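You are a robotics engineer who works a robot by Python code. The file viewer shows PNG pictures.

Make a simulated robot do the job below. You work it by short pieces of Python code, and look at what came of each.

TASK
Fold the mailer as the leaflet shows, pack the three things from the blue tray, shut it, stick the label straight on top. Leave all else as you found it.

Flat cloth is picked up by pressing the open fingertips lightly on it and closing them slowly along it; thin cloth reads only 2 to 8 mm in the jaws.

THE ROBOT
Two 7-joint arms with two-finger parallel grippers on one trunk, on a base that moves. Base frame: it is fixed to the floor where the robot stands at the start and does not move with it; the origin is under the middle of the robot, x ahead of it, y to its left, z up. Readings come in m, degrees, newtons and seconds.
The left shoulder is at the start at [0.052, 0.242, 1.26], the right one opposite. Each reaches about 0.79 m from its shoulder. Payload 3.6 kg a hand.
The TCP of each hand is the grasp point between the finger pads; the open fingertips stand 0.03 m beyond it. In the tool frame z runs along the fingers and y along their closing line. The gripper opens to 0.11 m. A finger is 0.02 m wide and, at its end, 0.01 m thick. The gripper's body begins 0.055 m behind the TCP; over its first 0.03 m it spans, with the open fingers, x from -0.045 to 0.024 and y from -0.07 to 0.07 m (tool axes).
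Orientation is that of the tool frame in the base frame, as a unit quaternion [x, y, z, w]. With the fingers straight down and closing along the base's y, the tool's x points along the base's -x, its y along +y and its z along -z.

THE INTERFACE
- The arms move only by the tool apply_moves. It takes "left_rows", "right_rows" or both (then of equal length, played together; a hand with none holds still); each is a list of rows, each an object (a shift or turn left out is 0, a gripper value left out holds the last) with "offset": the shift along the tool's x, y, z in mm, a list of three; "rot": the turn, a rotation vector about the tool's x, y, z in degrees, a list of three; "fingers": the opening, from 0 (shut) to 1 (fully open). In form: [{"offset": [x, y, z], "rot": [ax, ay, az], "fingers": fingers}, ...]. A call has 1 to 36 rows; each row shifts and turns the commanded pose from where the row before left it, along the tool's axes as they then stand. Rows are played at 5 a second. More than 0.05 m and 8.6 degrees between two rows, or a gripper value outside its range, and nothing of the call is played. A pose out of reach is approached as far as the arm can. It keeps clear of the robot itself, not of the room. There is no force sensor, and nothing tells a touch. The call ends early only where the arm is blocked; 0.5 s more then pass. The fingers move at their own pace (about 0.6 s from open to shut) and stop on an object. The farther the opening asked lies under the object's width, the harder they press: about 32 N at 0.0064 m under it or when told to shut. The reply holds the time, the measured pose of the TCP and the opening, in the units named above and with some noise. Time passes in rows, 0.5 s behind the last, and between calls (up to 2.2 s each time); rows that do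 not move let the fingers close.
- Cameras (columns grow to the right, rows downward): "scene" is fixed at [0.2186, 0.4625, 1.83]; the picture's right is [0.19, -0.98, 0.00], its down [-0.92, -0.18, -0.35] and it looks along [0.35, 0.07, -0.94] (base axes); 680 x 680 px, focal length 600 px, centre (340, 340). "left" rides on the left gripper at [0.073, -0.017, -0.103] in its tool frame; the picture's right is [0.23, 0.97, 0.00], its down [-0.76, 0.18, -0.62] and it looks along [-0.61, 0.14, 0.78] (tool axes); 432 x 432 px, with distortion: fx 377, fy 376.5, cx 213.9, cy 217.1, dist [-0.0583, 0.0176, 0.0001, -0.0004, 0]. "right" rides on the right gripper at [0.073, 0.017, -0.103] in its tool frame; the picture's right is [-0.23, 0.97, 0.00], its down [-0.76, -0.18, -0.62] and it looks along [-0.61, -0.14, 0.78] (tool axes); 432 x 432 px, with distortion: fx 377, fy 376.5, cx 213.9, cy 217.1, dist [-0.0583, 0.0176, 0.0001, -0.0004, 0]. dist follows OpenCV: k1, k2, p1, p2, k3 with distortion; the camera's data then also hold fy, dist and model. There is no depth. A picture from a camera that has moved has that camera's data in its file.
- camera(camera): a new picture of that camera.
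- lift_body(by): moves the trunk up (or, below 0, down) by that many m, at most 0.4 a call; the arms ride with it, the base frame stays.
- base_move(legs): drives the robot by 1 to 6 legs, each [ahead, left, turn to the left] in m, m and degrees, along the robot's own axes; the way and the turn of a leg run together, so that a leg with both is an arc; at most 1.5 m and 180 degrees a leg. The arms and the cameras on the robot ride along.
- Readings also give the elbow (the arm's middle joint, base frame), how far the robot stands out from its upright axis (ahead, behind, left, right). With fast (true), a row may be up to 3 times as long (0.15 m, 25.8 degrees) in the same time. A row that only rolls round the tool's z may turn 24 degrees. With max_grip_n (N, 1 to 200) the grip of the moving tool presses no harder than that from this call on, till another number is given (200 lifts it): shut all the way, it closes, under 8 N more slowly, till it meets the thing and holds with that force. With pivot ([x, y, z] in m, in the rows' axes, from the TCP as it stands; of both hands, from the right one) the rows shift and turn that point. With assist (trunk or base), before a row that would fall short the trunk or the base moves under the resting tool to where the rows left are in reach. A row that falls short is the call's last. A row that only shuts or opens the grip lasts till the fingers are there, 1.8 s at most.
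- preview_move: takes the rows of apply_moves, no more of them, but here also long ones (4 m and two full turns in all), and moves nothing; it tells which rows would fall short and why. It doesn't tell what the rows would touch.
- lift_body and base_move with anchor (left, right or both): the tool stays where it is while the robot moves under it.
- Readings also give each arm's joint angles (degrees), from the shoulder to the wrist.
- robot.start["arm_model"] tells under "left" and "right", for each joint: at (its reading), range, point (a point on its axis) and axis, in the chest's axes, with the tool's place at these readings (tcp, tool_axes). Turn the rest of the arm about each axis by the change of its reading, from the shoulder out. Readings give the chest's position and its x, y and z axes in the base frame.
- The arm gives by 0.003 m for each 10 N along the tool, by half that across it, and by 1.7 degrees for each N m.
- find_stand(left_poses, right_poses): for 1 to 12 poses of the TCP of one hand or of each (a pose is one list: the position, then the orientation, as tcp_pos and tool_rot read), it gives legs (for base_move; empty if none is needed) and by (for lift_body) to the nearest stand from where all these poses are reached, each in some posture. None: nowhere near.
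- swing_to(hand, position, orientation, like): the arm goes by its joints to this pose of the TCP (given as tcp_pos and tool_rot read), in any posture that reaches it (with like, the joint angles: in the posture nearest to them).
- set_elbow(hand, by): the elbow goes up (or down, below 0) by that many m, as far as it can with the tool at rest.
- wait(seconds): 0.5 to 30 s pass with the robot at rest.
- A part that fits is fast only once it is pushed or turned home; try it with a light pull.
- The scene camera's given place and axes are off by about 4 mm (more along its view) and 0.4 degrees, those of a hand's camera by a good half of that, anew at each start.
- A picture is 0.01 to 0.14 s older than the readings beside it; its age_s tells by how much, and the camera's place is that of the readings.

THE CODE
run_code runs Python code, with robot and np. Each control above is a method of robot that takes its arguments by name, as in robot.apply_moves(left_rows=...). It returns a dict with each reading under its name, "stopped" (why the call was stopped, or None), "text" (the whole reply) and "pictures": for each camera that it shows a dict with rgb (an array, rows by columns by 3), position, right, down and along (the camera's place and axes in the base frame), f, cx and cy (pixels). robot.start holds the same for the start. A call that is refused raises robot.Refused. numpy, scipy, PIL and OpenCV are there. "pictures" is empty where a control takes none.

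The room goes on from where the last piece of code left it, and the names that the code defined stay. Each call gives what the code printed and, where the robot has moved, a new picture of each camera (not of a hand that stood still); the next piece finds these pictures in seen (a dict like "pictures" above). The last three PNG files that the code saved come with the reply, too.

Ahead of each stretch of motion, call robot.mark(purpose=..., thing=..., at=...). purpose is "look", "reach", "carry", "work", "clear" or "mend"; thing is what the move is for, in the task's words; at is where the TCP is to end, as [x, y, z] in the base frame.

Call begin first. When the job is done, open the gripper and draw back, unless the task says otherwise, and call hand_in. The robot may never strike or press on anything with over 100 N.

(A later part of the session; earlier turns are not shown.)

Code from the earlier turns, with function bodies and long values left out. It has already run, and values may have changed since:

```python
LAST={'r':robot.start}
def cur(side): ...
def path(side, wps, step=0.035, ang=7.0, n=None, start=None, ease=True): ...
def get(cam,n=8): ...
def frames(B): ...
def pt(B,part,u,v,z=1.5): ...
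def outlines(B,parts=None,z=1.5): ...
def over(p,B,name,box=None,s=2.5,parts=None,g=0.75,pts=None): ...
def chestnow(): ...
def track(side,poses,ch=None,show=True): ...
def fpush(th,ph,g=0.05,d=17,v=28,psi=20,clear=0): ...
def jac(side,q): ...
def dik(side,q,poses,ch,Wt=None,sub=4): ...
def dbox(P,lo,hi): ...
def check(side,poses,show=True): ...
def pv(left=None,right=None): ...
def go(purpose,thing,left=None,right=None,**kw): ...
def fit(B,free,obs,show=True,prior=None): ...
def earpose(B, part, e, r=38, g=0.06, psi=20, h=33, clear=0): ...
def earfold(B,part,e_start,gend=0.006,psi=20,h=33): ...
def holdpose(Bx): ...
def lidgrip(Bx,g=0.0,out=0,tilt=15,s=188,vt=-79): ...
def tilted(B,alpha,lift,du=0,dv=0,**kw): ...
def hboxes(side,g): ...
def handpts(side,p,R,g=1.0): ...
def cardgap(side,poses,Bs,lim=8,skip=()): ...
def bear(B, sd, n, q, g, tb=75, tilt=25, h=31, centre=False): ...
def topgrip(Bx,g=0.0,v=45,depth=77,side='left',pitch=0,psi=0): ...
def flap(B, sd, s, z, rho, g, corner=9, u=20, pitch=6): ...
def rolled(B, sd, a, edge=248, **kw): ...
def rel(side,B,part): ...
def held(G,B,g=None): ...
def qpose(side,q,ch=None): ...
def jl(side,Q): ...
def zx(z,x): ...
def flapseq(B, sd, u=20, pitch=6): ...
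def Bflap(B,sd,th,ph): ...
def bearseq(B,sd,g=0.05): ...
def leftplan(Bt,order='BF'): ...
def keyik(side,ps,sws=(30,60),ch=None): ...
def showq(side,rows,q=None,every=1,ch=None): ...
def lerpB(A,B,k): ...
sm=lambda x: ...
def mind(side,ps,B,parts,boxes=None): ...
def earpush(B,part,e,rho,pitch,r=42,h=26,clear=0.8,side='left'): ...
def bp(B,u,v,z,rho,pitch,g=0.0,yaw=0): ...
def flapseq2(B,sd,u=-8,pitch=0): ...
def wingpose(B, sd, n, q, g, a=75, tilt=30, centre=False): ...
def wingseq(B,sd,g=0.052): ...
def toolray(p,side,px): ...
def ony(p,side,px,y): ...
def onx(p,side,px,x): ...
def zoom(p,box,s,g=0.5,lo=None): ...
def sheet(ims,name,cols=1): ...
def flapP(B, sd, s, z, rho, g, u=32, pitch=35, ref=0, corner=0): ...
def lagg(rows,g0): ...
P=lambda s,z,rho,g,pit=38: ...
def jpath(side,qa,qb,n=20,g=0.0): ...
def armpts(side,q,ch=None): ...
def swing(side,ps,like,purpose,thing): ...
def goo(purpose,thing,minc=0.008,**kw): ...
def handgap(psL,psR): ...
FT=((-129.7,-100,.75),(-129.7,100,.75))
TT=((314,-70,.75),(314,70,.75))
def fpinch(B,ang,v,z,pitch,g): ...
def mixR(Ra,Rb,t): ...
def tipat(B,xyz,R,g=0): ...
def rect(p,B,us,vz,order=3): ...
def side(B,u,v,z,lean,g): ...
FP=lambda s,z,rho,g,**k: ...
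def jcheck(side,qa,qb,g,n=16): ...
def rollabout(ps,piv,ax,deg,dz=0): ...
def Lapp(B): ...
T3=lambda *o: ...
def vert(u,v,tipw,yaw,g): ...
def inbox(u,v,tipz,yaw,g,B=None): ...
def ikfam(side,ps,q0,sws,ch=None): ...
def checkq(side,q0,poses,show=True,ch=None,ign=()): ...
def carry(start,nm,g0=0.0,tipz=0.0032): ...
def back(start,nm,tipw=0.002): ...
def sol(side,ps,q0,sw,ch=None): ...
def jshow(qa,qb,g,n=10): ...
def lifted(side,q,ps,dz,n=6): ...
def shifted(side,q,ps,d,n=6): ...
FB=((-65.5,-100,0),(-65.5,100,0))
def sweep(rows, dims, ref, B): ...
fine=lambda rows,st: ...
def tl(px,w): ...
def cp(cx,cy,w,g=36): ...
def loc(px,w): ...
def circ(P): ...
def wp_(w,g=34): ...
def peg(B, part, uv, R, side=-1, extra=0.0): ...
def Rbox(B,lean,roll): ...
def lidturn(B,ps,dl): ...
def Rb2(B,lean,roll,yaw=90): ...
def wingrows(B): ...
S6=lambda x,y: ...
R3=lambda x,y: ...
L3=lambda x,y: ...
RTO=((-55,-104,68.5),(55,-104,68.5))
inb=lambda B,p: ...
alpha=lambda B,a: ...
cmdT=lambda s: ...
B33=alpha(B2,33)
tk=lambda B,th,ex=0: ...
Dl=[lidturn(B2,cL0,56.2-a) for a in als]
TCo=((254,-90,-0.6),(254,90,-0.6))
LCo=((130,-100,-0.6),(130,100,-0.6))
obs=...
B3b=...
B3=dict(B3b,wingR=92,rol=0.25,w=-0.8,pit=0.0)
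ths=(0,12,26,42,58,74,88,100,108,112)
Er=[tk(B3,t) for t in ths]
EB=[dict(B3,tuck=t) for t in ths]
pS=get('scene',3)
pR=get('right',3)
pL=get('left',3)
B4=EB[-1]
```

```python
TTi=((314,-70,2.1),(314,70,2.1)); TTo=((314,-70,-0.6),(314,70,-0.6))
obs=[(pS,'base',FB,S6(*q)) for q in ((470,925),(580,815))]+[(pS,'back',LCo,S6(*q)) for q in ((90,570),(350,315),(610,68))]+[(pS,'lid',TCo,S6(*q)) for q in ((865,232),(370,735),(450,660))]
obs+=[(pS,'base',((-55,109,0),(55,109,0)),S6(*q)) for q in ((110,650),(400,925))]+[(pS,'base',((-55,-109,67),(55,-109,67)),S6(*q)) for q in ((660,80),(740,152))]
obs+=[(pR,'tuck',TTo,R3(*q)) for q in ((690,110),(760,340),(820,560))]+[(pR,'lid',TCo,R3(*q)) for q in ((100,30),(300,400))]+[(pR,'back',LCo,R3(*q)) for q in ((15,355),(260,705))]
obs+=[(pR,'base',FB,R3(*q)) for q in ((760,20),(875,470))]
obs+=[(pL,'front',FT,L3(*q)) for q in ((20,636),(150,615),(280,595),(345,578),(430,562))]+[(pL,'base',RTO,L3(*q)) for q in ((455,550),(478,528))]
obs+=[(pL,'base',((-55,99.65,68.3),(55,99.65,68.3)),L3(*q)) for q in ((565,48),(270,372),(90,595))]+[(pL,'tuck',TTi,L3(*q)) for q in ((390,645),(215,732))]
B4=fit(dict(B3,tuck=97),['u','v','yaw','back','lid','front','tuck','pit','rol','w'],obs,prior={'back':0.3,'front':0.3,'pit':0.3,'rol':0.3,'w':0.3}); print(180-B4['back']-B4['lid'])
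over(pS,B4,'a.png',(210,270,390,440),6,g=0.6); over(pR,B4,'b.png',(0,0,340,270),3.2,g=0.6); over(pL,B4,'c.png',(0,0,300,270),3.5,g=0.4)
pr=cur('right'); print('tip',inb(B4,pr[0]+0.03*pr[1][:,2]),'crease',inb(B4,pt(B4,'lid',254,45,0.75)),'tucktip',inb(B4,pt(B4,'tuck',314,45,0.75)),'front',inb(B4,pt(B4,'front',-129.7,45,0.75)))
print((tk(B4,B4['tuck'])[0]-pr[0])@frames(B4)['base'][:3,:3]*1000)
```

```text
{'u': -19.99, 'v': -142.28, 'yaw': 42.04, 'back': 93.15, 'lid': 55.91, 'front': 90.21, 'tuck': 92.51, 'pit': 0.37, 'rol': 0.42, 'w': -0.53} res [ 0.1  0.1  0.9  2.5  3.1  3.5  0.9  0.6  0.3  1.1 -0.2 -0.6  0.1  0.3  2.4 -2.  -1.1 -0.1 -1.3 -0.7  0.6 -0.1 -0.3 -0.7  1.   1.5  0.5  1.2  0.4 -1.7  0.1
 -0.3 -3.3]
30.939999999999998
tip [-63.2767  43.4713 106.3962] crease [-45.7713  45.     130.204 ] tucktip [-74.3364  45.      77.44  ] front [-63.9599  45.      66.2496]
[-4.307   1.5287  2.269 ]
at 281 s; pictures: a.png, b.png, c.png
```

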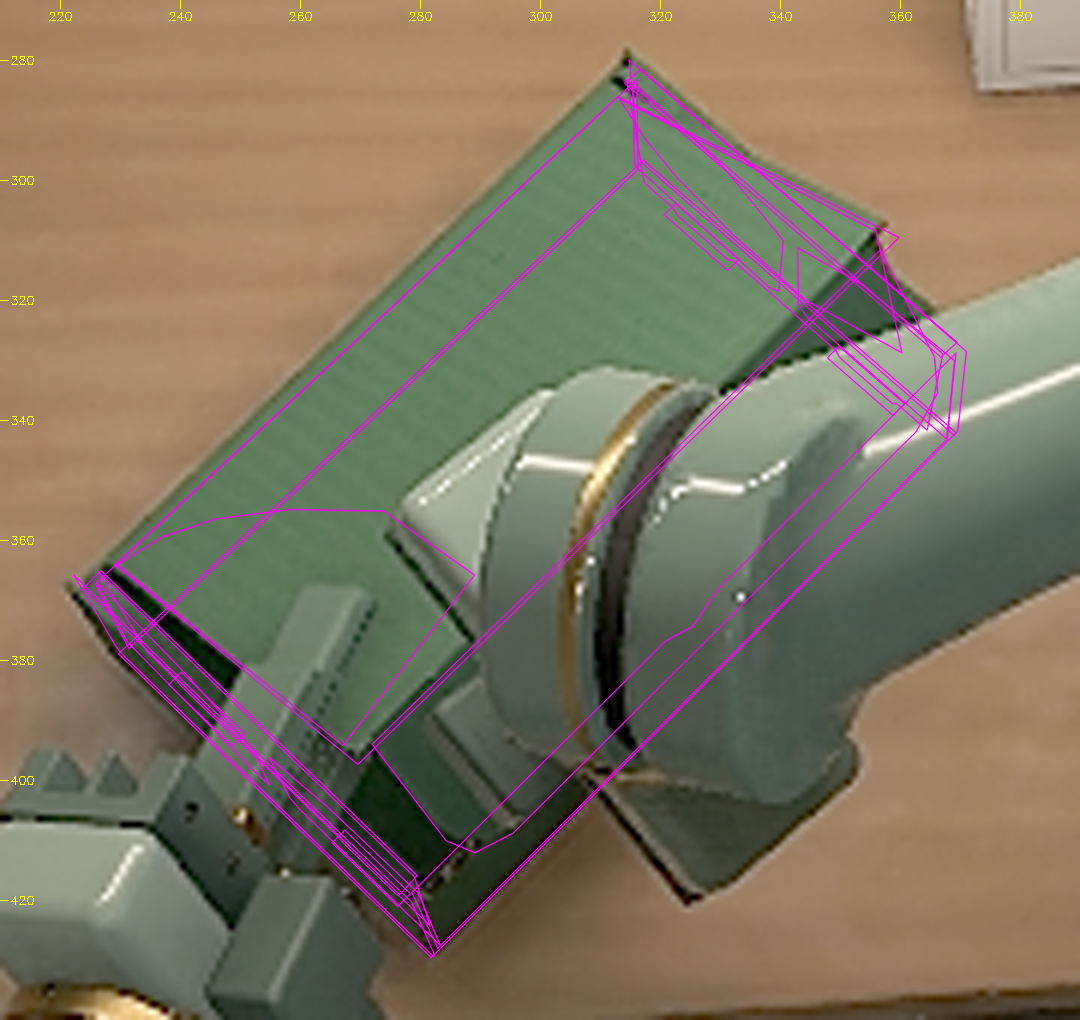

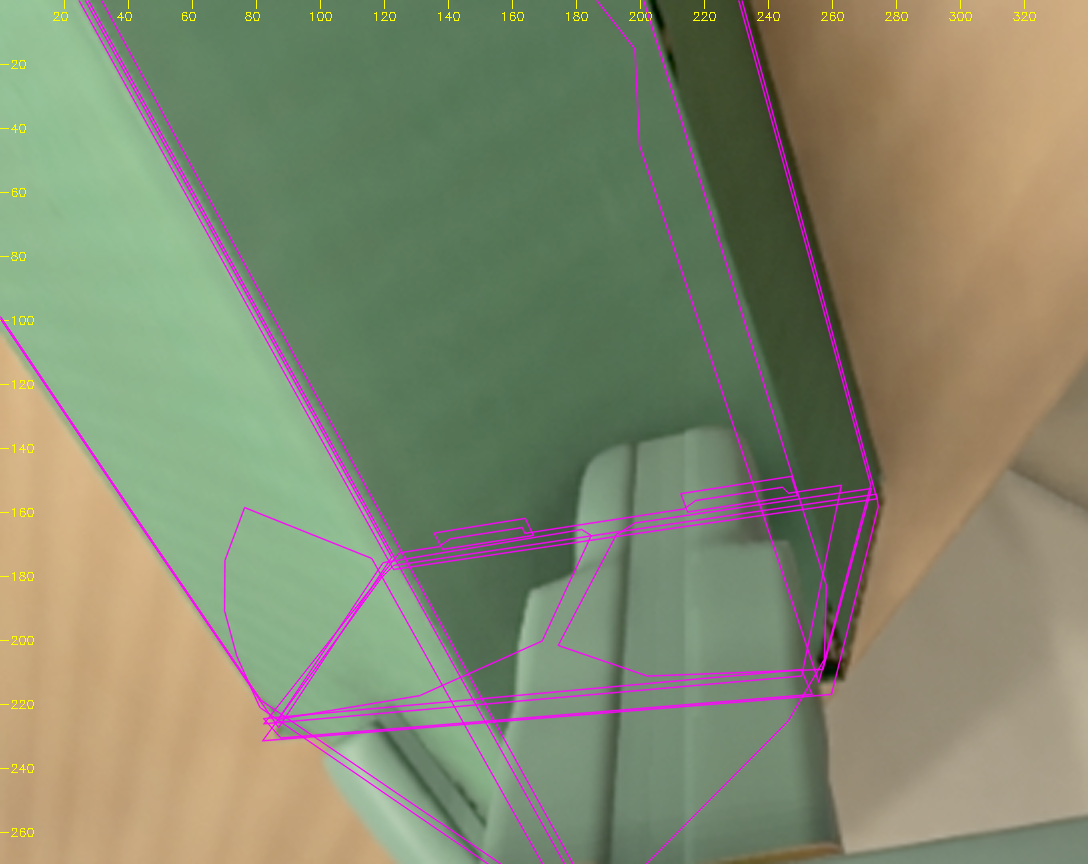

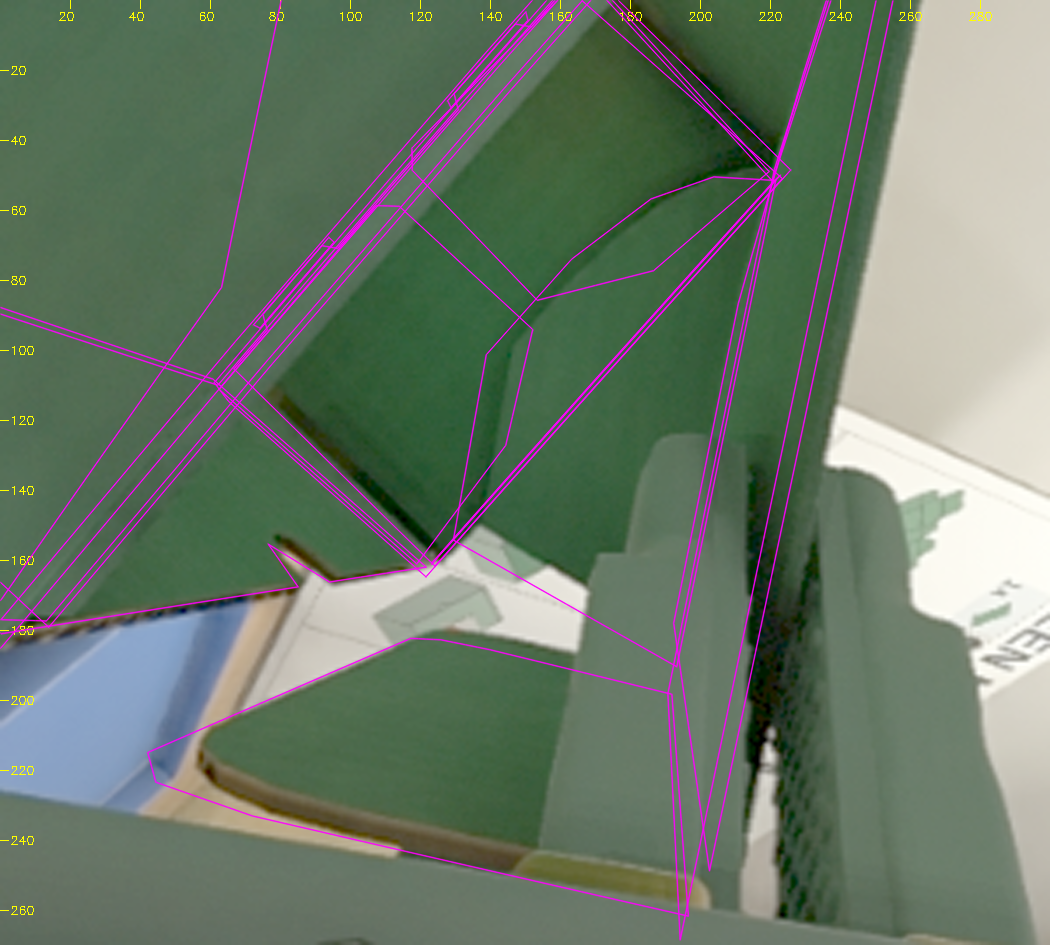

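```python
cR=cmdT('right'); Fb=frames(B4)['base'][:3,:3]
t0=inb(B4,cR[0]+0.03*cR[1][:,2]); print(t0)
R20=Rb2(B4,0,20,86)
E2=[tipat(B4,t0+np.array(d),mixR(cR[1],R20,f)) for d,f in (((-0.5,0,-4),0.25),((1,0,-9),0.55),((3.5,0,-13),0.85),((5.5,0,-15),1.0))]
print([handgap(Dl[-1],b)[0] for b in E2])
r=goo('work','mailer tuck',right=E2)
pS=get('scene',3); pR=get('right',3); pL=get('left',3); B5=dict(B4,tuck=112)
over(pS,B5,'a.png',(210,270,390,440),6,g=0.6); over(pR,B5,'b.png',(0,0,340,270),3.2,g=0.6); over(pL,B5,'c.png',(0,0,300,270),3.5,g=0.4)
```

```text
[-63.2767  43.4713 106.3962]
[27, 26, 25, 24]
right {} q min [  46   29  -66  125   79 -132   27] max [  49   29  -65  125   88 -128   33] end elbow [-0.05 -0.46  0.22]
4 rows: every row is in reach
t 281.9 stopped: None
  left tcp [-0.1017 -0.0905  0.1165] err mm [ 0.8  1.2 -1. ] deg [0.8 0.4 0.6] w 0.0057 elbow [-0.546 -0.062  0.115] q [  3   2 -25 110  61 -56 -94]
  right tcp [-0.1005 -0.1553  0.1218] err mm [-2.1  0.4  2. ] deg [0.1 0.1 0.2] w 0.0 elbow [-0.052 -0.46   0.221] q [  46   29  -65  126   80 -128   27]
at 282 s; pictures: scene, right, a.png, b.png, c.png
```

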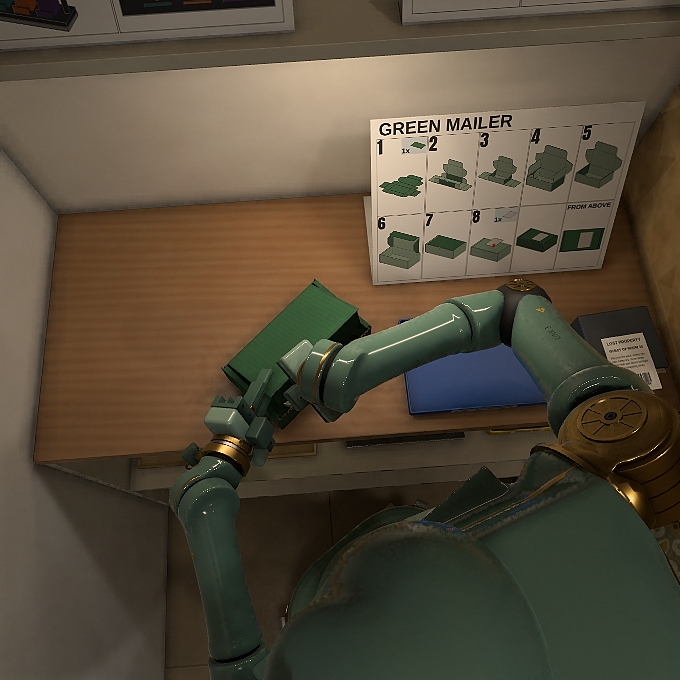

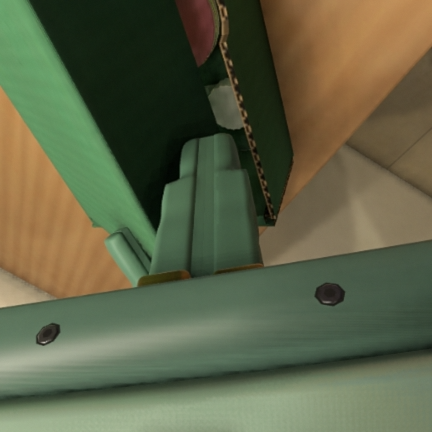

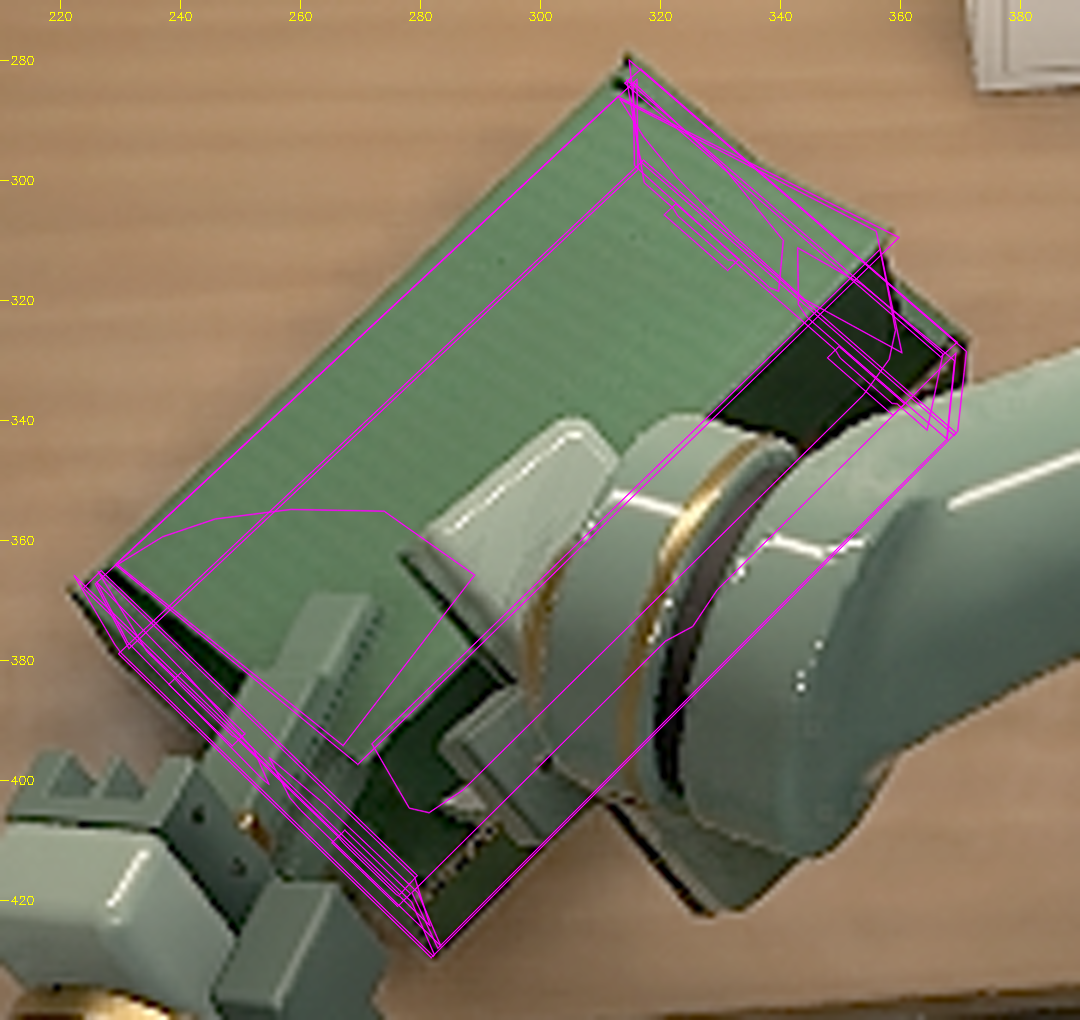

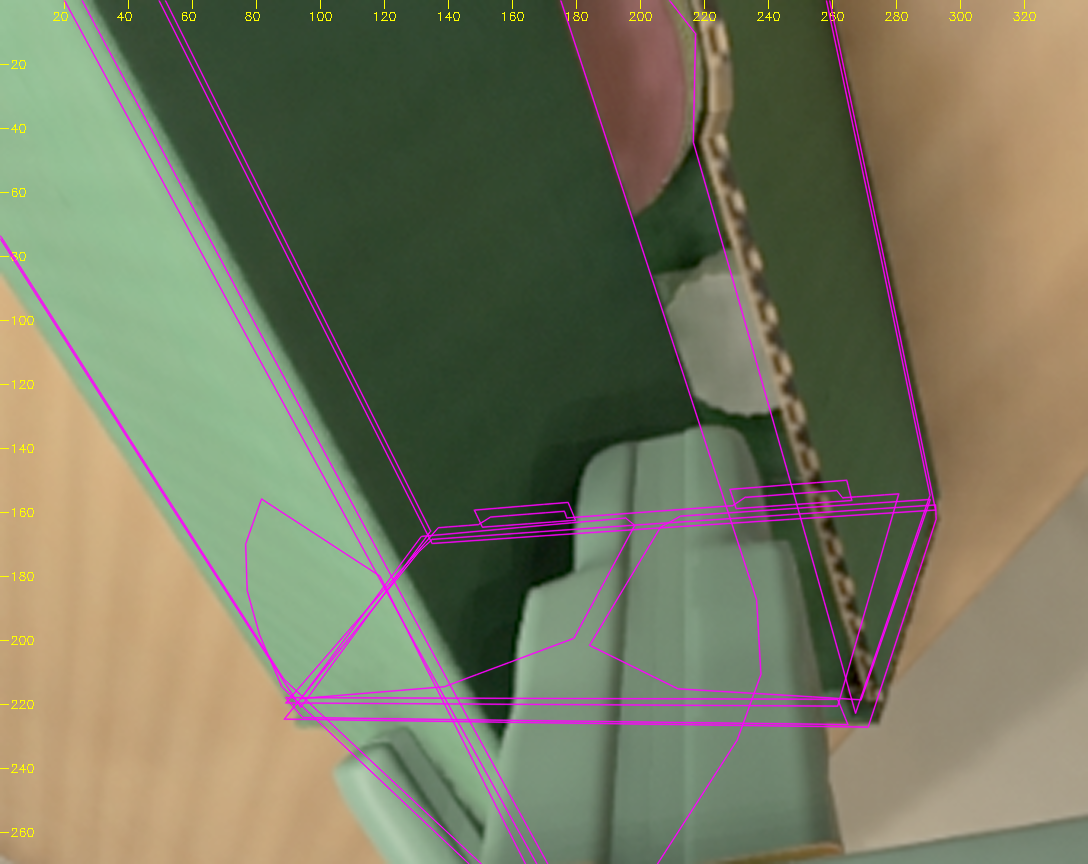

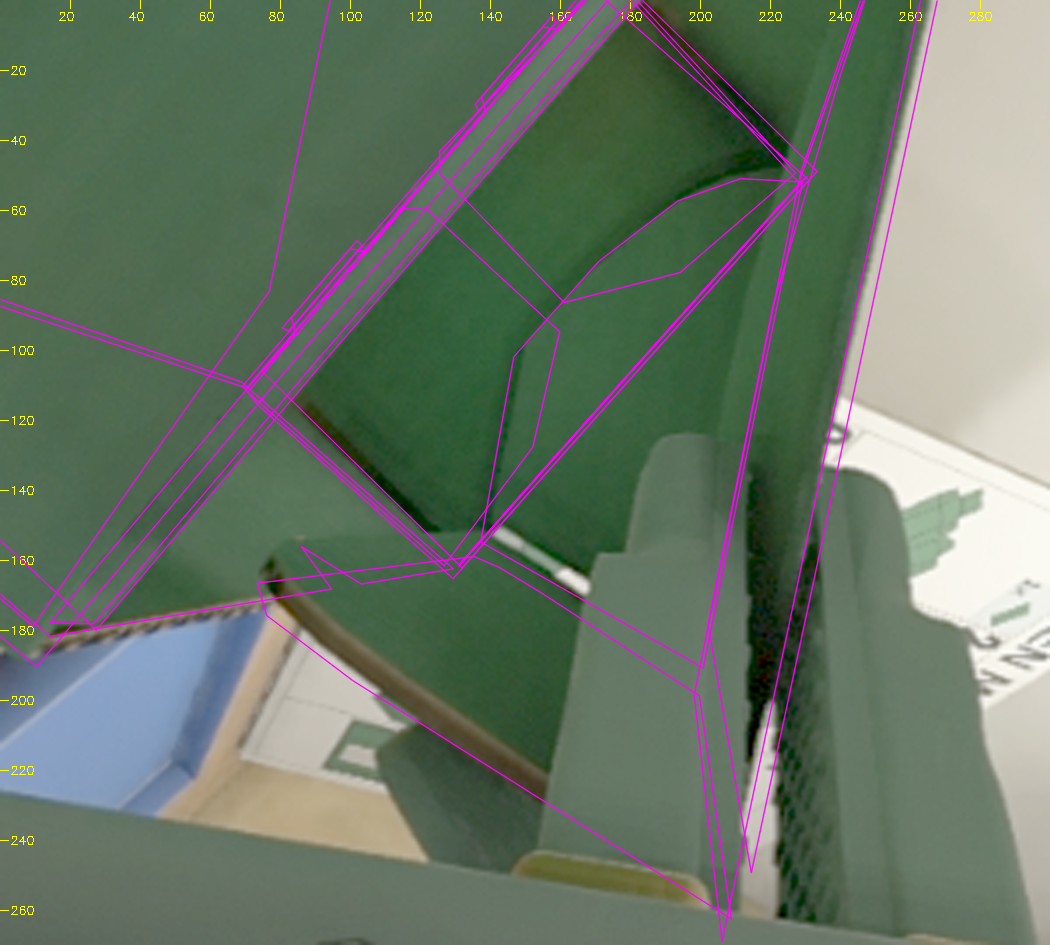

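```python
B5=dict(B4,tuck=114,front=89.0,back=92.5,lid=56.8)
cL1_=cmdT('left'); cR=cmdT('right'); t0=inb(B5,cR[0]+0.03*cR[1][:,2])
dls=(2.5,6,9,10.5)
Fl_=[lidturn(B5,cL1_,d) for d in dls]; FB_=[dict(B5,lid=B5['lid']+d,tuck=t) for d,t in zip(dls,(114,113,111,109))]
Fr=[tipat(B5,t0+np.array(d),cR[1]) for d in ((-1.5,0,-4),(-4.3,0,-9),(-7,0,-12),(-9,0,-13))]
cardgap('left',Fl_,FB_,skip=('lid','wingL')); cardgap('right',Fr,FB_); print([handgap(a,b)[0] for a,b in zip(Fl_,Fr)])
for Bx in FB_: print(round(180-Bx['back']-Bx['lid'],1),inb(Bx,pt(Bx,'lid',254,45,0.75)).round(1),inb(Bx,pt(Bx,'tuck',314,45,0.75)).round(1))
print(t0); checkq('left',LAST['r']['left_joint angles'],Fl_); checkq('right',LAST['r']['right_joint angles'],Fr)
```

```text
left ('F-', 'tuck') [(0, 2.3), (1, 2.7), (2, 3.3), (3, 4.0)]
   right ('F-', 'lid') [(0, 6.9), (1, 5.7), (2, 4.8), (3, 5.0)]
   right ('f-', 'tuck') [(0, 0.4), (1, 0.8), (2, 1.5), (3, 2.2)]
   right ('F-', 'tuck') [(0, 4.2), (1, 3.8), (2, 4.1), (3, 5.0)]
[24, 25, 25, 26]
28.2 [-48.   45.  125.1] [-52.3  45.   65.2]
24.7 [-51.3  45.  118.3] [-53.1  45.   58.3]
21.7 [-53.9  45.  112.3] [-54.6  45.   52.3]
20.2 [-55.   45.  109.3] [-56.3  45.   49.3]
[-57.7767  43.4713  91.3962]
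  n 4 {} lim (2, 26) end [   0    4  -27  107   65  -43 -113] sw 2 E [-0.57 -0.06  0.12]
  n 4 {} lim (4, 18) end [  44   30  -66  126   75 -126   26] sw 54 E [-0.06 -0.47  0.21]
at 282 s; pictures: none, as the robot has not moved
```

```python
r=goo('work','mailer lid and tuck',left=Fl_,right=Fr)
pS=get('scene',3); pR=get('right',3); pL=get('left',3); B6=FB_[-1]
over(pS,B6,'a.png',(210,270,390,440),6,g=0.6); over(pR,B6,'b.png',(0,0,340,270),3.2,g=0.6); over(pL,B6,'c.png',(0,0,300,270),3.5,g=0.4)
```

```text
left {'table': (0.049, 3, 16)} q min [   0    3  -27  107   62  -52 -113] max [  2   4 -25 110  65 -43 -98] end elbow [-0.57 -0.06  0.12]
right {} q min [  44   29  -66  125   75 -127   25] max [  45   30  -66  126   78 -126   26] end elbow [-0.06 -0.47  0.21]
4 rows: every row is in reach
t 283.1 stopped: None
  left tcp [-0.106  -0.0956  0.1025] err mm [2.5 1.3 2.1] deg [-0.1 -0.2  0.7] w 0.0056 elbow [-0.566 -0.065  0.116] q [   0    4  -27  107   64  -43 -113]
  right tcp [-0.1073 -0.1619  0.1044] err mm [-2.  -0.2 -2.5] deg [-0.2  0.2  0.2] w 0.0 elbow [-0.057 -0.47   0.214] q [  44   30  -67  126   76 -126   26]
at 283 s; pictures: scene, right, left, a.png, b.png, c.png
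```

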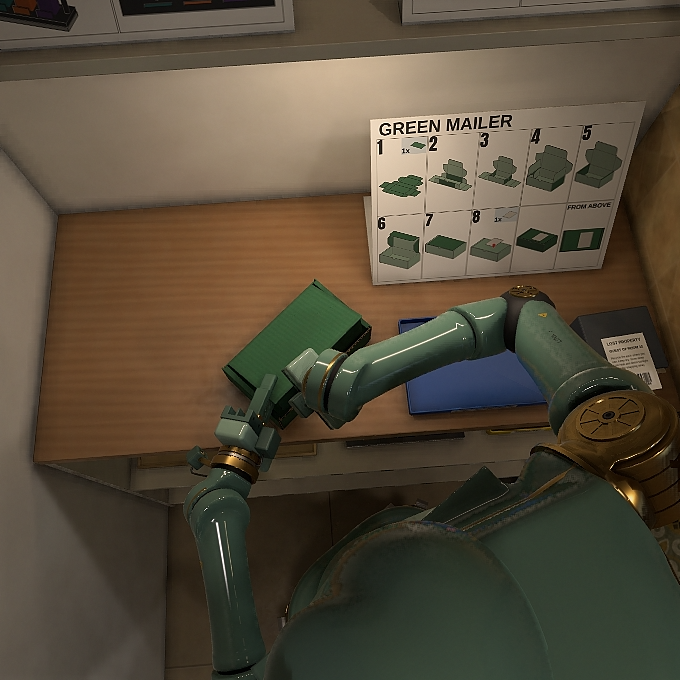

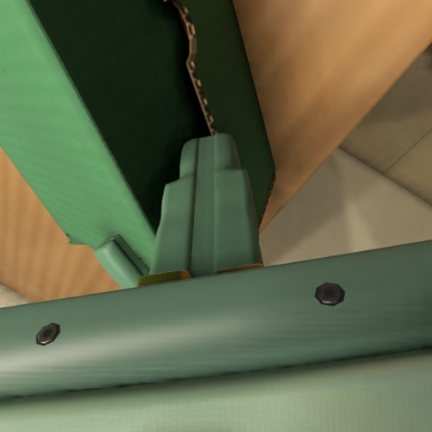

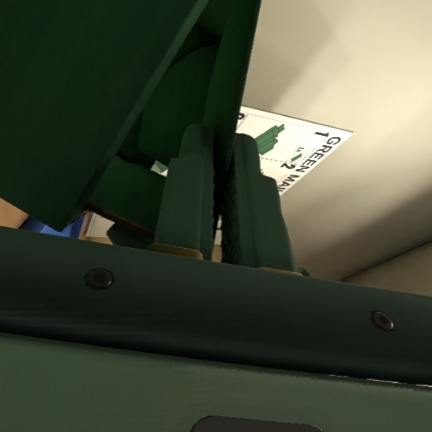

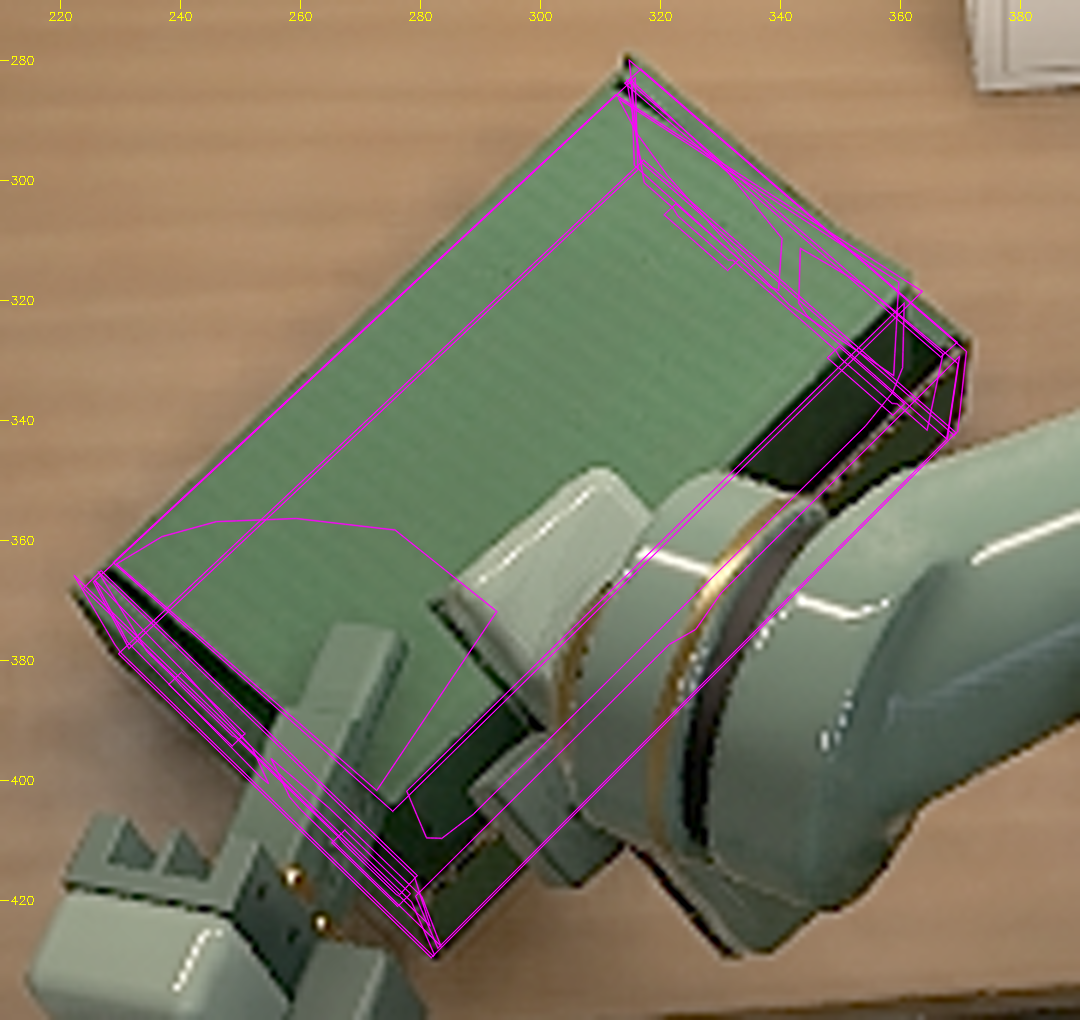

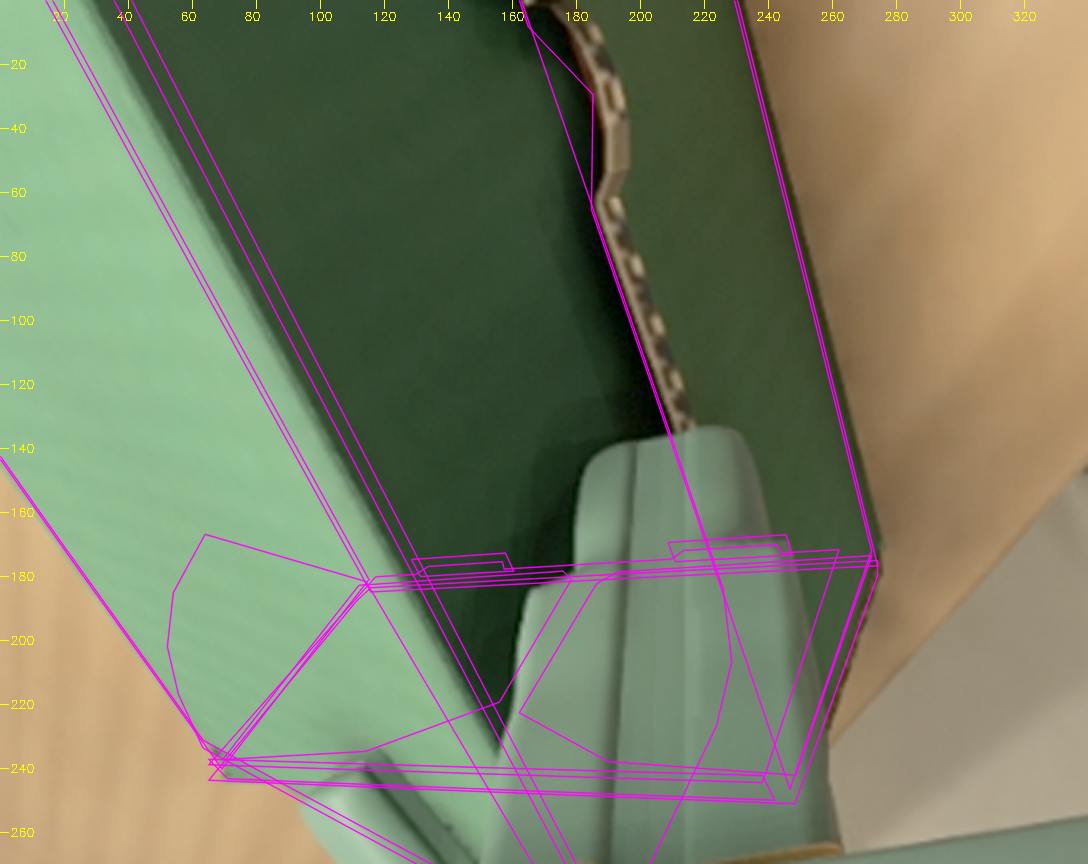

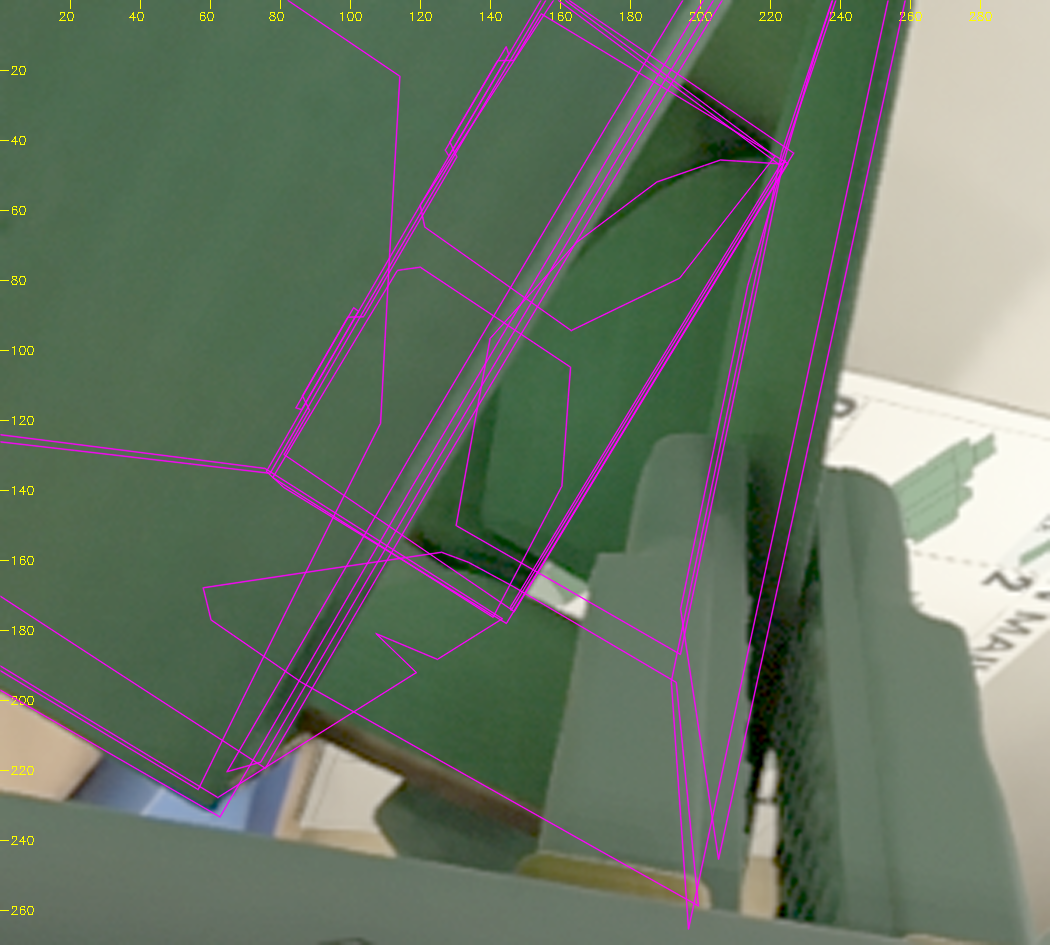

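```python
B6=alpha(dict(B6,back=92.0,tuck=103),21.5)
cR=cmdT('right'); cL=cmdT('left'); t0=inb(B6,cR[0]+0.03*cR[1][:,2]); print(t0)
R0=Rb2(B6,0,2,86); top=lambda B,ex=0,a=104,v=33:peg(B,'lid',(130+a,v),R0,extra=ex)
print(inb(B6,top(B6)[0]+0.03*R0[:,2]))
G1=path('right',[tipat(B6,(-76,43,87),cR[1]),tipat(B6,(-77,40,112),mixR(cR[1],R0,0.35)),tipat(B6,(-60,36,127),mixR(cR[1],R0,0.7)),top(B6,0.008),top(B6,0.0)],step=0.02,start=cR)
cardgap('right',G1,B6); print(len(G1),[handgap(cL,b)[0] for b in G1]); qR=checkq('right',LAST['r']['right_joint angles'],G1)
back_=lambda d,g,dy=0:(cL[0]-d*cL[1][:,2]+dy*cL[1][:,1],cL[1],g)
G2=[back_(0.0,0.12),back_(0.003,0.19),back_(0.012,0.24),back_(0.024,0.28),back_(0.040,0.3),back_(0.06,0.3),back_(0.08,0.3)]
cardgap('left',G2,B6,lim=12,skip=('wingL',)); print([handgap(a,G1[-1])[0] for a in G2]); checkq('left',LAST['r']['left_joint angles'],G2)
print(cL[1][:,1],cL[1][:,2],[inb(B6,p[0]+0.03*p[1][:,2]).round(0) for p in G2])
print(np.array([ (np.linalg.inv(frames(dict(B6,wingL=0))['lid'])@np.r_[q*1000,1])[:2] for q in outlines(dict(B6,wingL=0),['wingL'])['wingL'][::5]]).round(1))
```

```text
[-66.7767  43.4713  78.3962]
[-32.8781  33.     109.6569]
   right ('f-', 'tuck') [(0, 7.6)]
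   right ('f+', 'lid') [(6, 2.0)]
   right ('f-', 'lid') [(6, 5.2)]
7 [32, 37, 42, 37, 27, 22, 20]
  n 7 {} lim (4, 16) end [  57   26  -63  108  108 -134   25] sw 58 E [-0.03 -0.42  0.26]
   left ('f+', 'lid') [(0, 0.7), (1, 4.6), (2, 7.7), (3, 10.3), (4, 11.9)]
   left ('F+', 'lid') [(0, 1.6), (1, 5.5), (2, 8.6)]
   left ('f-', 'lid') [(0, 11.2)]
   left ('F-', 'lid') [(0, 11.0)]
   left ('F+', 'tuck') [(0, 9.1), (1, 10.5)]
   left ('f-', 'tuck') [(0, 8.9), (1, 6.7), (2, 4.1), (3, 3.8), (4, 6.9)]
   left ('F-', 'tuck') [(0, 4.1), (1, 3.4), (2, 5.4)]
   left ('F-', 'outL') [(0, 10.1), (1, 6.6), (2, 4.0), (3, 8.8)]
   left ('F-', 'spL') [(0, 8.2), (1, 4.7), (2, 4.5), (3, 9.2)]
   left ('F-', 'innL') [(0, 8.2), (1, 4.7), (2, 5.9)]
   left ('F-', 'earFL') [(1, 10.6), (2, 8.9)]
   left ('f-', 'spL') [(1, 11.1), (2, 8.5), (3, 6.5), (4, 8.3)]
   left ('f-', 'innL') [(1, 11.1), (2, 8.5), (3, 6.5), (4, 10.1)]
   left ('f-', 'outL') [(2, 10.4), (3, 8.4), (4, 7.8)]
   left ('F-', 'front') [(3, 12.0)]
[19, 22, 29, 40, 53, 70, 78]
  n 7 {} lim (4, 23) end [  -9   15  -23  121   71  -44 -112] sw 14 E [-0.64 -0.03  0.13]
[0.3046 0.2069 0.9297] [ 0.9029 -0.3736 -0.2127] [array([-23.,  67.,  94.]), array([-25.,  70.,  95.]), array([-28.,  78.,  96.]), array([-33.,  88.,  99.]), array([-40., 103., 102.]), array([-49., 120., 106.]), array([-57., 138., 110.])]
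[[132.5  97. ]
 [135.  111. ]
 [143.  124. ]
 [160.  139. ]
 [185.  154. ]
 [228.  154. ]
 [247.   97. ]]
at 283 s; pictures: none, as the robot has not moved
```

```python
r=goo('reach','mailer lid',right=G1)
if r and not r['stopped']:
    r=goo('clear','mailer lid',left=G2)
pS=get('scene',3); pR=get('right',3); pL=get('left',3); B7=dict(B6,wingL=100)
over(pS,B7,'a.png',(210,270,390,440),6,g=0.6); over(pR,B7,'b.png',(0,0,340,270),3.2,g=0.6); over(pL,B7,'c.png',(0,0,340,270),3.2,g=0.4)
```

```text
right {} q min [  44   26  -67  108   77 -135   25] max [  58   30  -63  128  109 -127   35] end elbow [-0.03 -0.42  0.26]
7 rows: every row is in reach
t 284.9 stopped: None
  left tcp [-0.1077 -0.0957  0.1016] err mm [0.7 1.2 1.2] deg [-0.1 -0.2  0.3] w 0.0056 elbow [-0.565 -0.06   0.115] q [   0    4  -27  107   64  -43 -113]
  right tcp [-0.0658 -0.1397  0.1396] err mm [0.1 0.9 0. ] deg [ 0.3 -0.1 -0. ] w 0.0 elbow [-0.028 -0.423  0.255] q [  56   25  -62  108  108 -135   25]
left {'table': (0.049, 0, 16)} q min [  -9    4  -27  107   65  -44 -114] max [   0   15  -23  121   71  -43 -112] end elbow [-0.64 -0.03  0.13]
7 rows: every row is in reach
t 287.8 stopped: None
  left tcp [-0.1799 -0.0669  0.1179] err mm [0.8 0.  0.5] deg [0.1 0.1 0. ] w 0.0332 elbow [-0.642 -0.031  0.126] q [  -8   16  -23  121   70  -44 -111]
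  right tcp [-0.0658 -0.1398  0.1399] err mm [0.1 0.8 0.3] deg [ 0.3 -0.1 -0. ] w 0.0 elbow [-0.028 -0.423  0.255] q [  57   25  -62  108  108 -135   26]
at 288 s; pictures: scene, right, left, a.png, b.png, c.png
```

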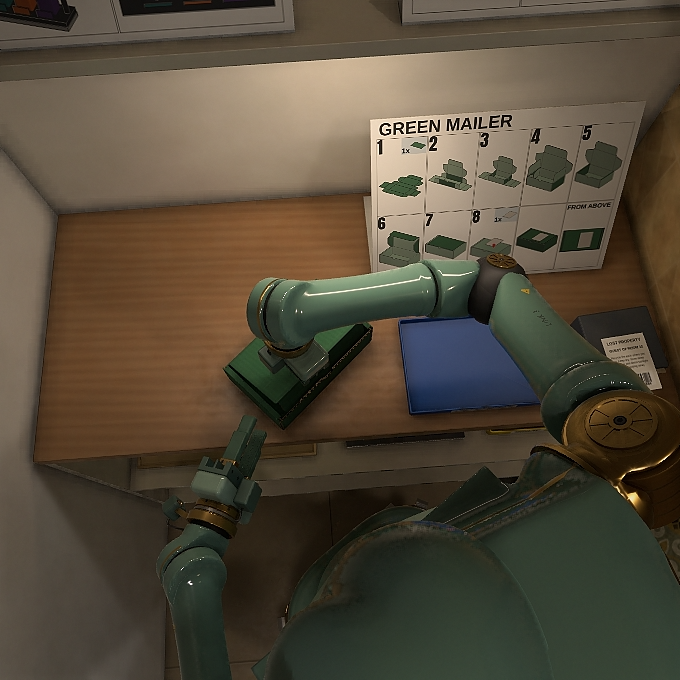

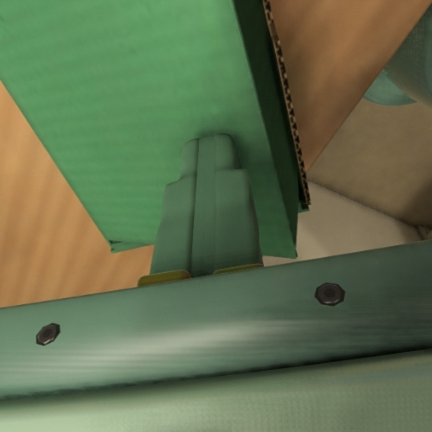

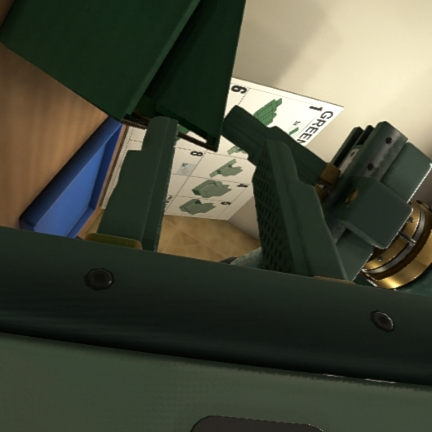

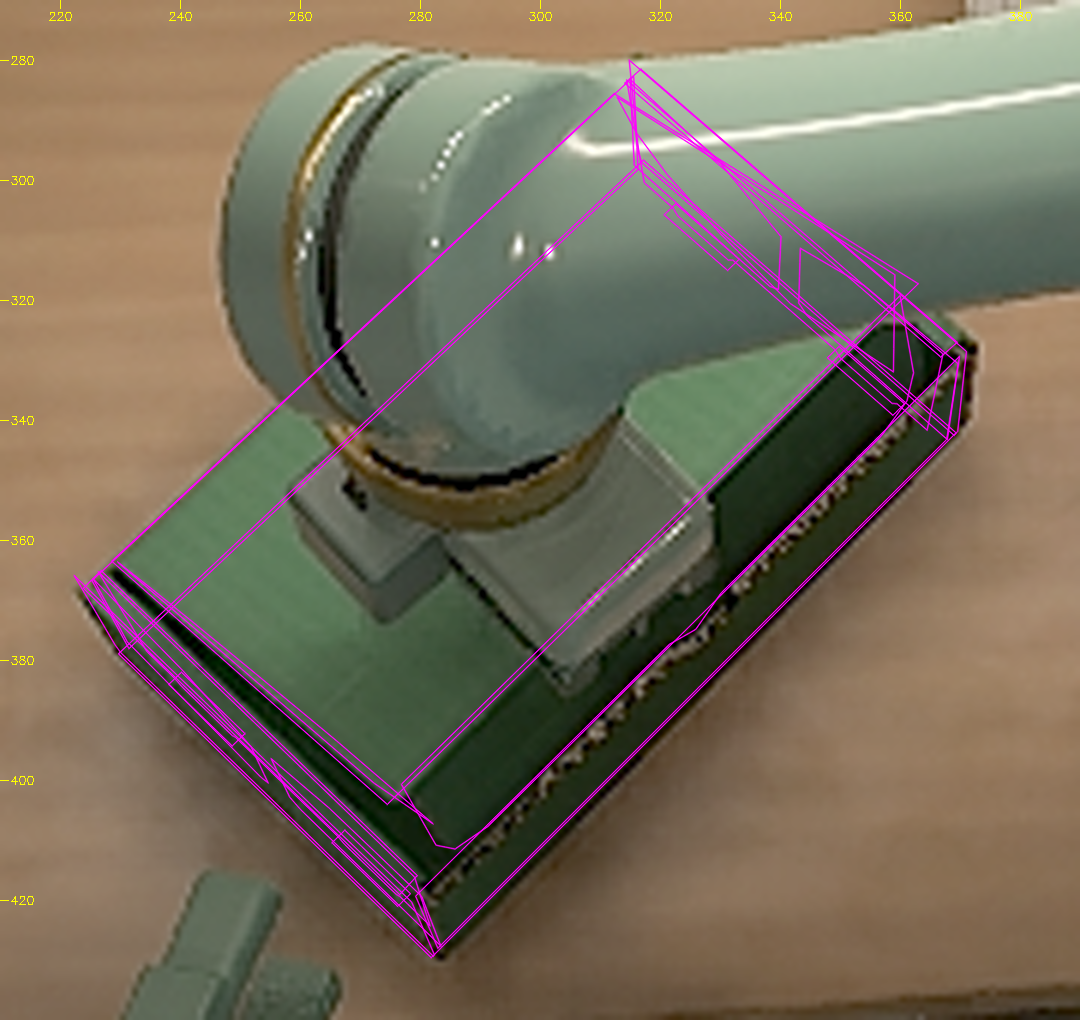

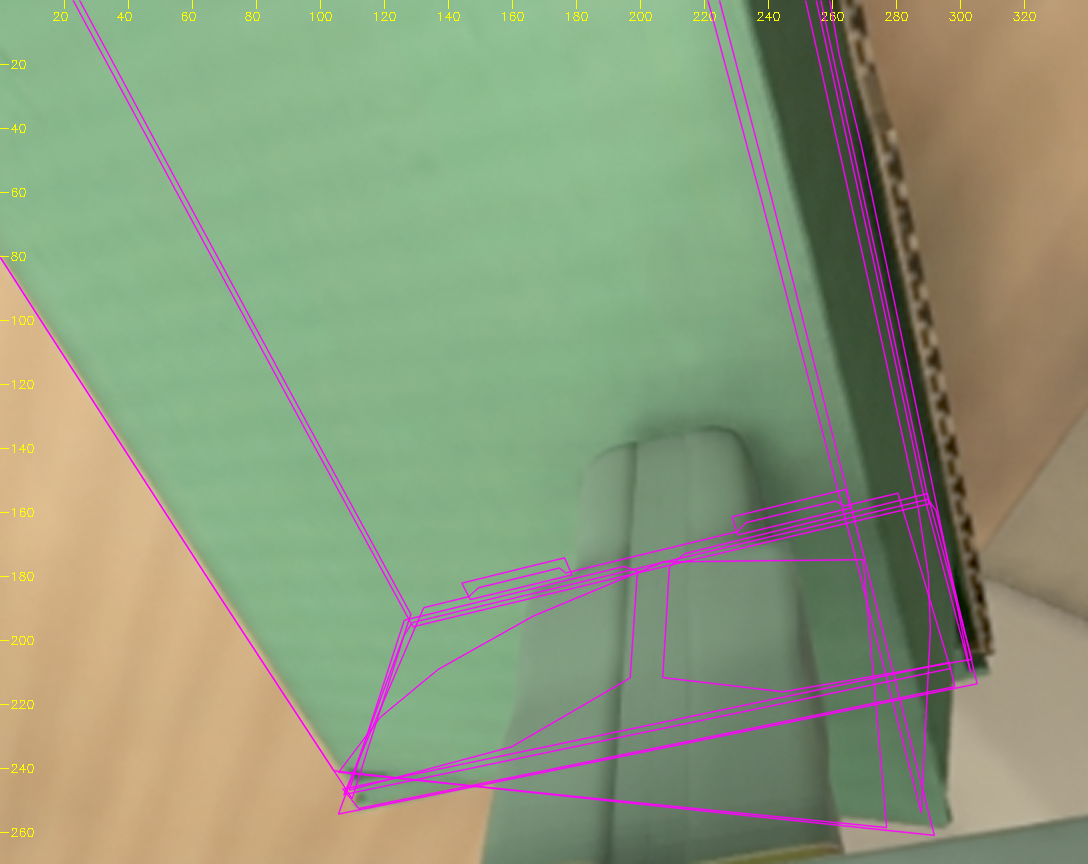

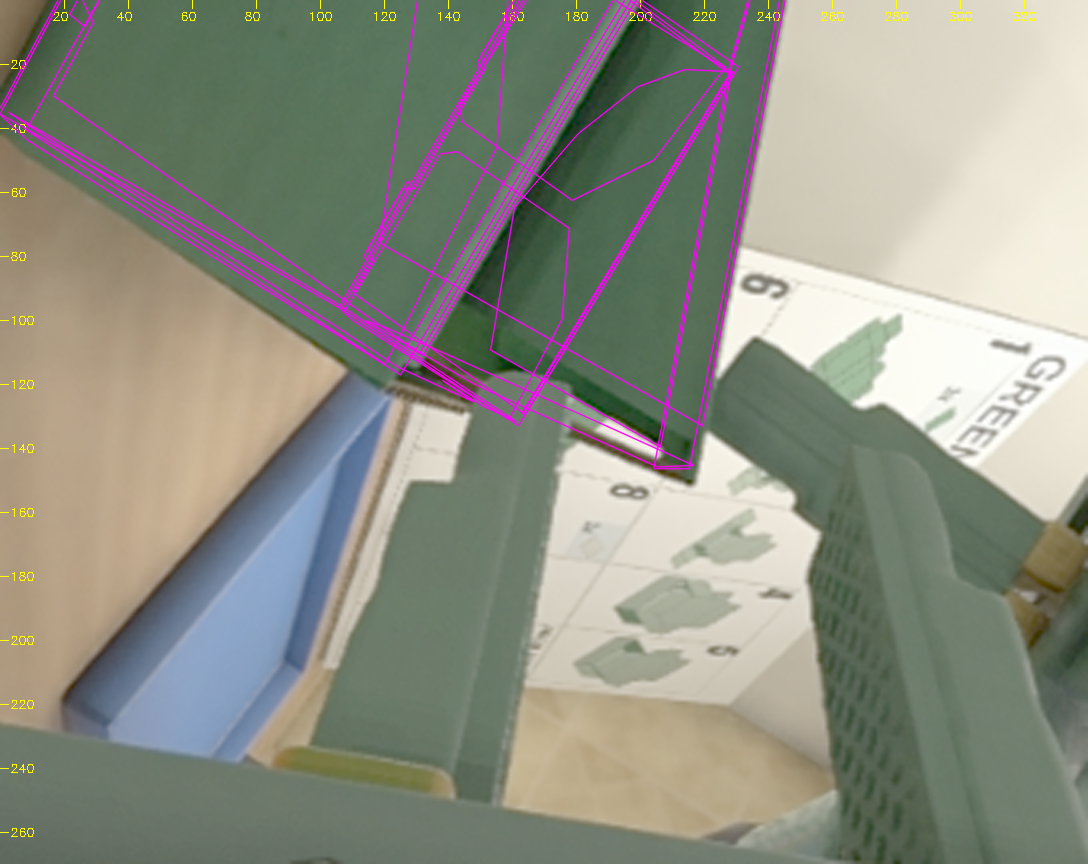

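```python
B7=dict(B6,wingL=100,back=91.0); Fb=frames(B7)['base'][:3,:3]; d=Fb@np.array([-2.5,-1.5,0]); B7['u']+=d[0]; B7['v']+=d[1]
G3=[top(alpha(B7,a),a=103) for a in (19,14,8.5,4,1,-0.6)]
print([inb(B7,p[0]+0.03*p[1][:,2]).round(1) for p in G3])
r=goo('work','mailer lid',right=G3)
pS=get('scene',3); pR=get('right',3); pL=get('left',3); B8=dict(alpha(B7,-0.6),tuck=90)
over(pS,B8,'a.png',(210,270,390,440),6,g=0.6); over(pR,None,'b.png',(0,0,340,270),3.2,g=0.6); over(pL,None,'c.png',(0,0,340,270),3.2,g=0.4)
```

```text
[array([-32.7,  33. , 104.8]), array([-35.9,  33. ,  95.5]), array([-38.3,  33. ,  84.9]), array([-39.5,  33. ,  76.1]), array([-39.9,  33. ,  70.2]), array([-40. ,  33. ,  67.1])]
right {} q min [  49   25  -62  107   98 -135   20] max [  56   26  -61  108  107 -131   25] end elbow [-0.05 -0.43  0.23]
6 rows: every row is in reach
t 289.3 stopped: None
  left tcp [-0.1801 -0.0669  0.118 ] err mm [0.6 0.1 0.6] deg [0.1 0.1 0. ] w 0.0332 elbow [-0.642 -0.031  0.126] q [  -8   16  -23  121   70  -44 -111]
  right tcp [-0.073  -0.1486  0.0975] err mm [-0.5 -0.5  0.5] deg [ 0.3 -0.1 -0. ] w 0.0 elbow [-0.048 -0.434  0.223] q [  49   25  -60  108   98 -132   20]
at 289 s; pictures: scene, right, a.png, b.png, c.png
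```

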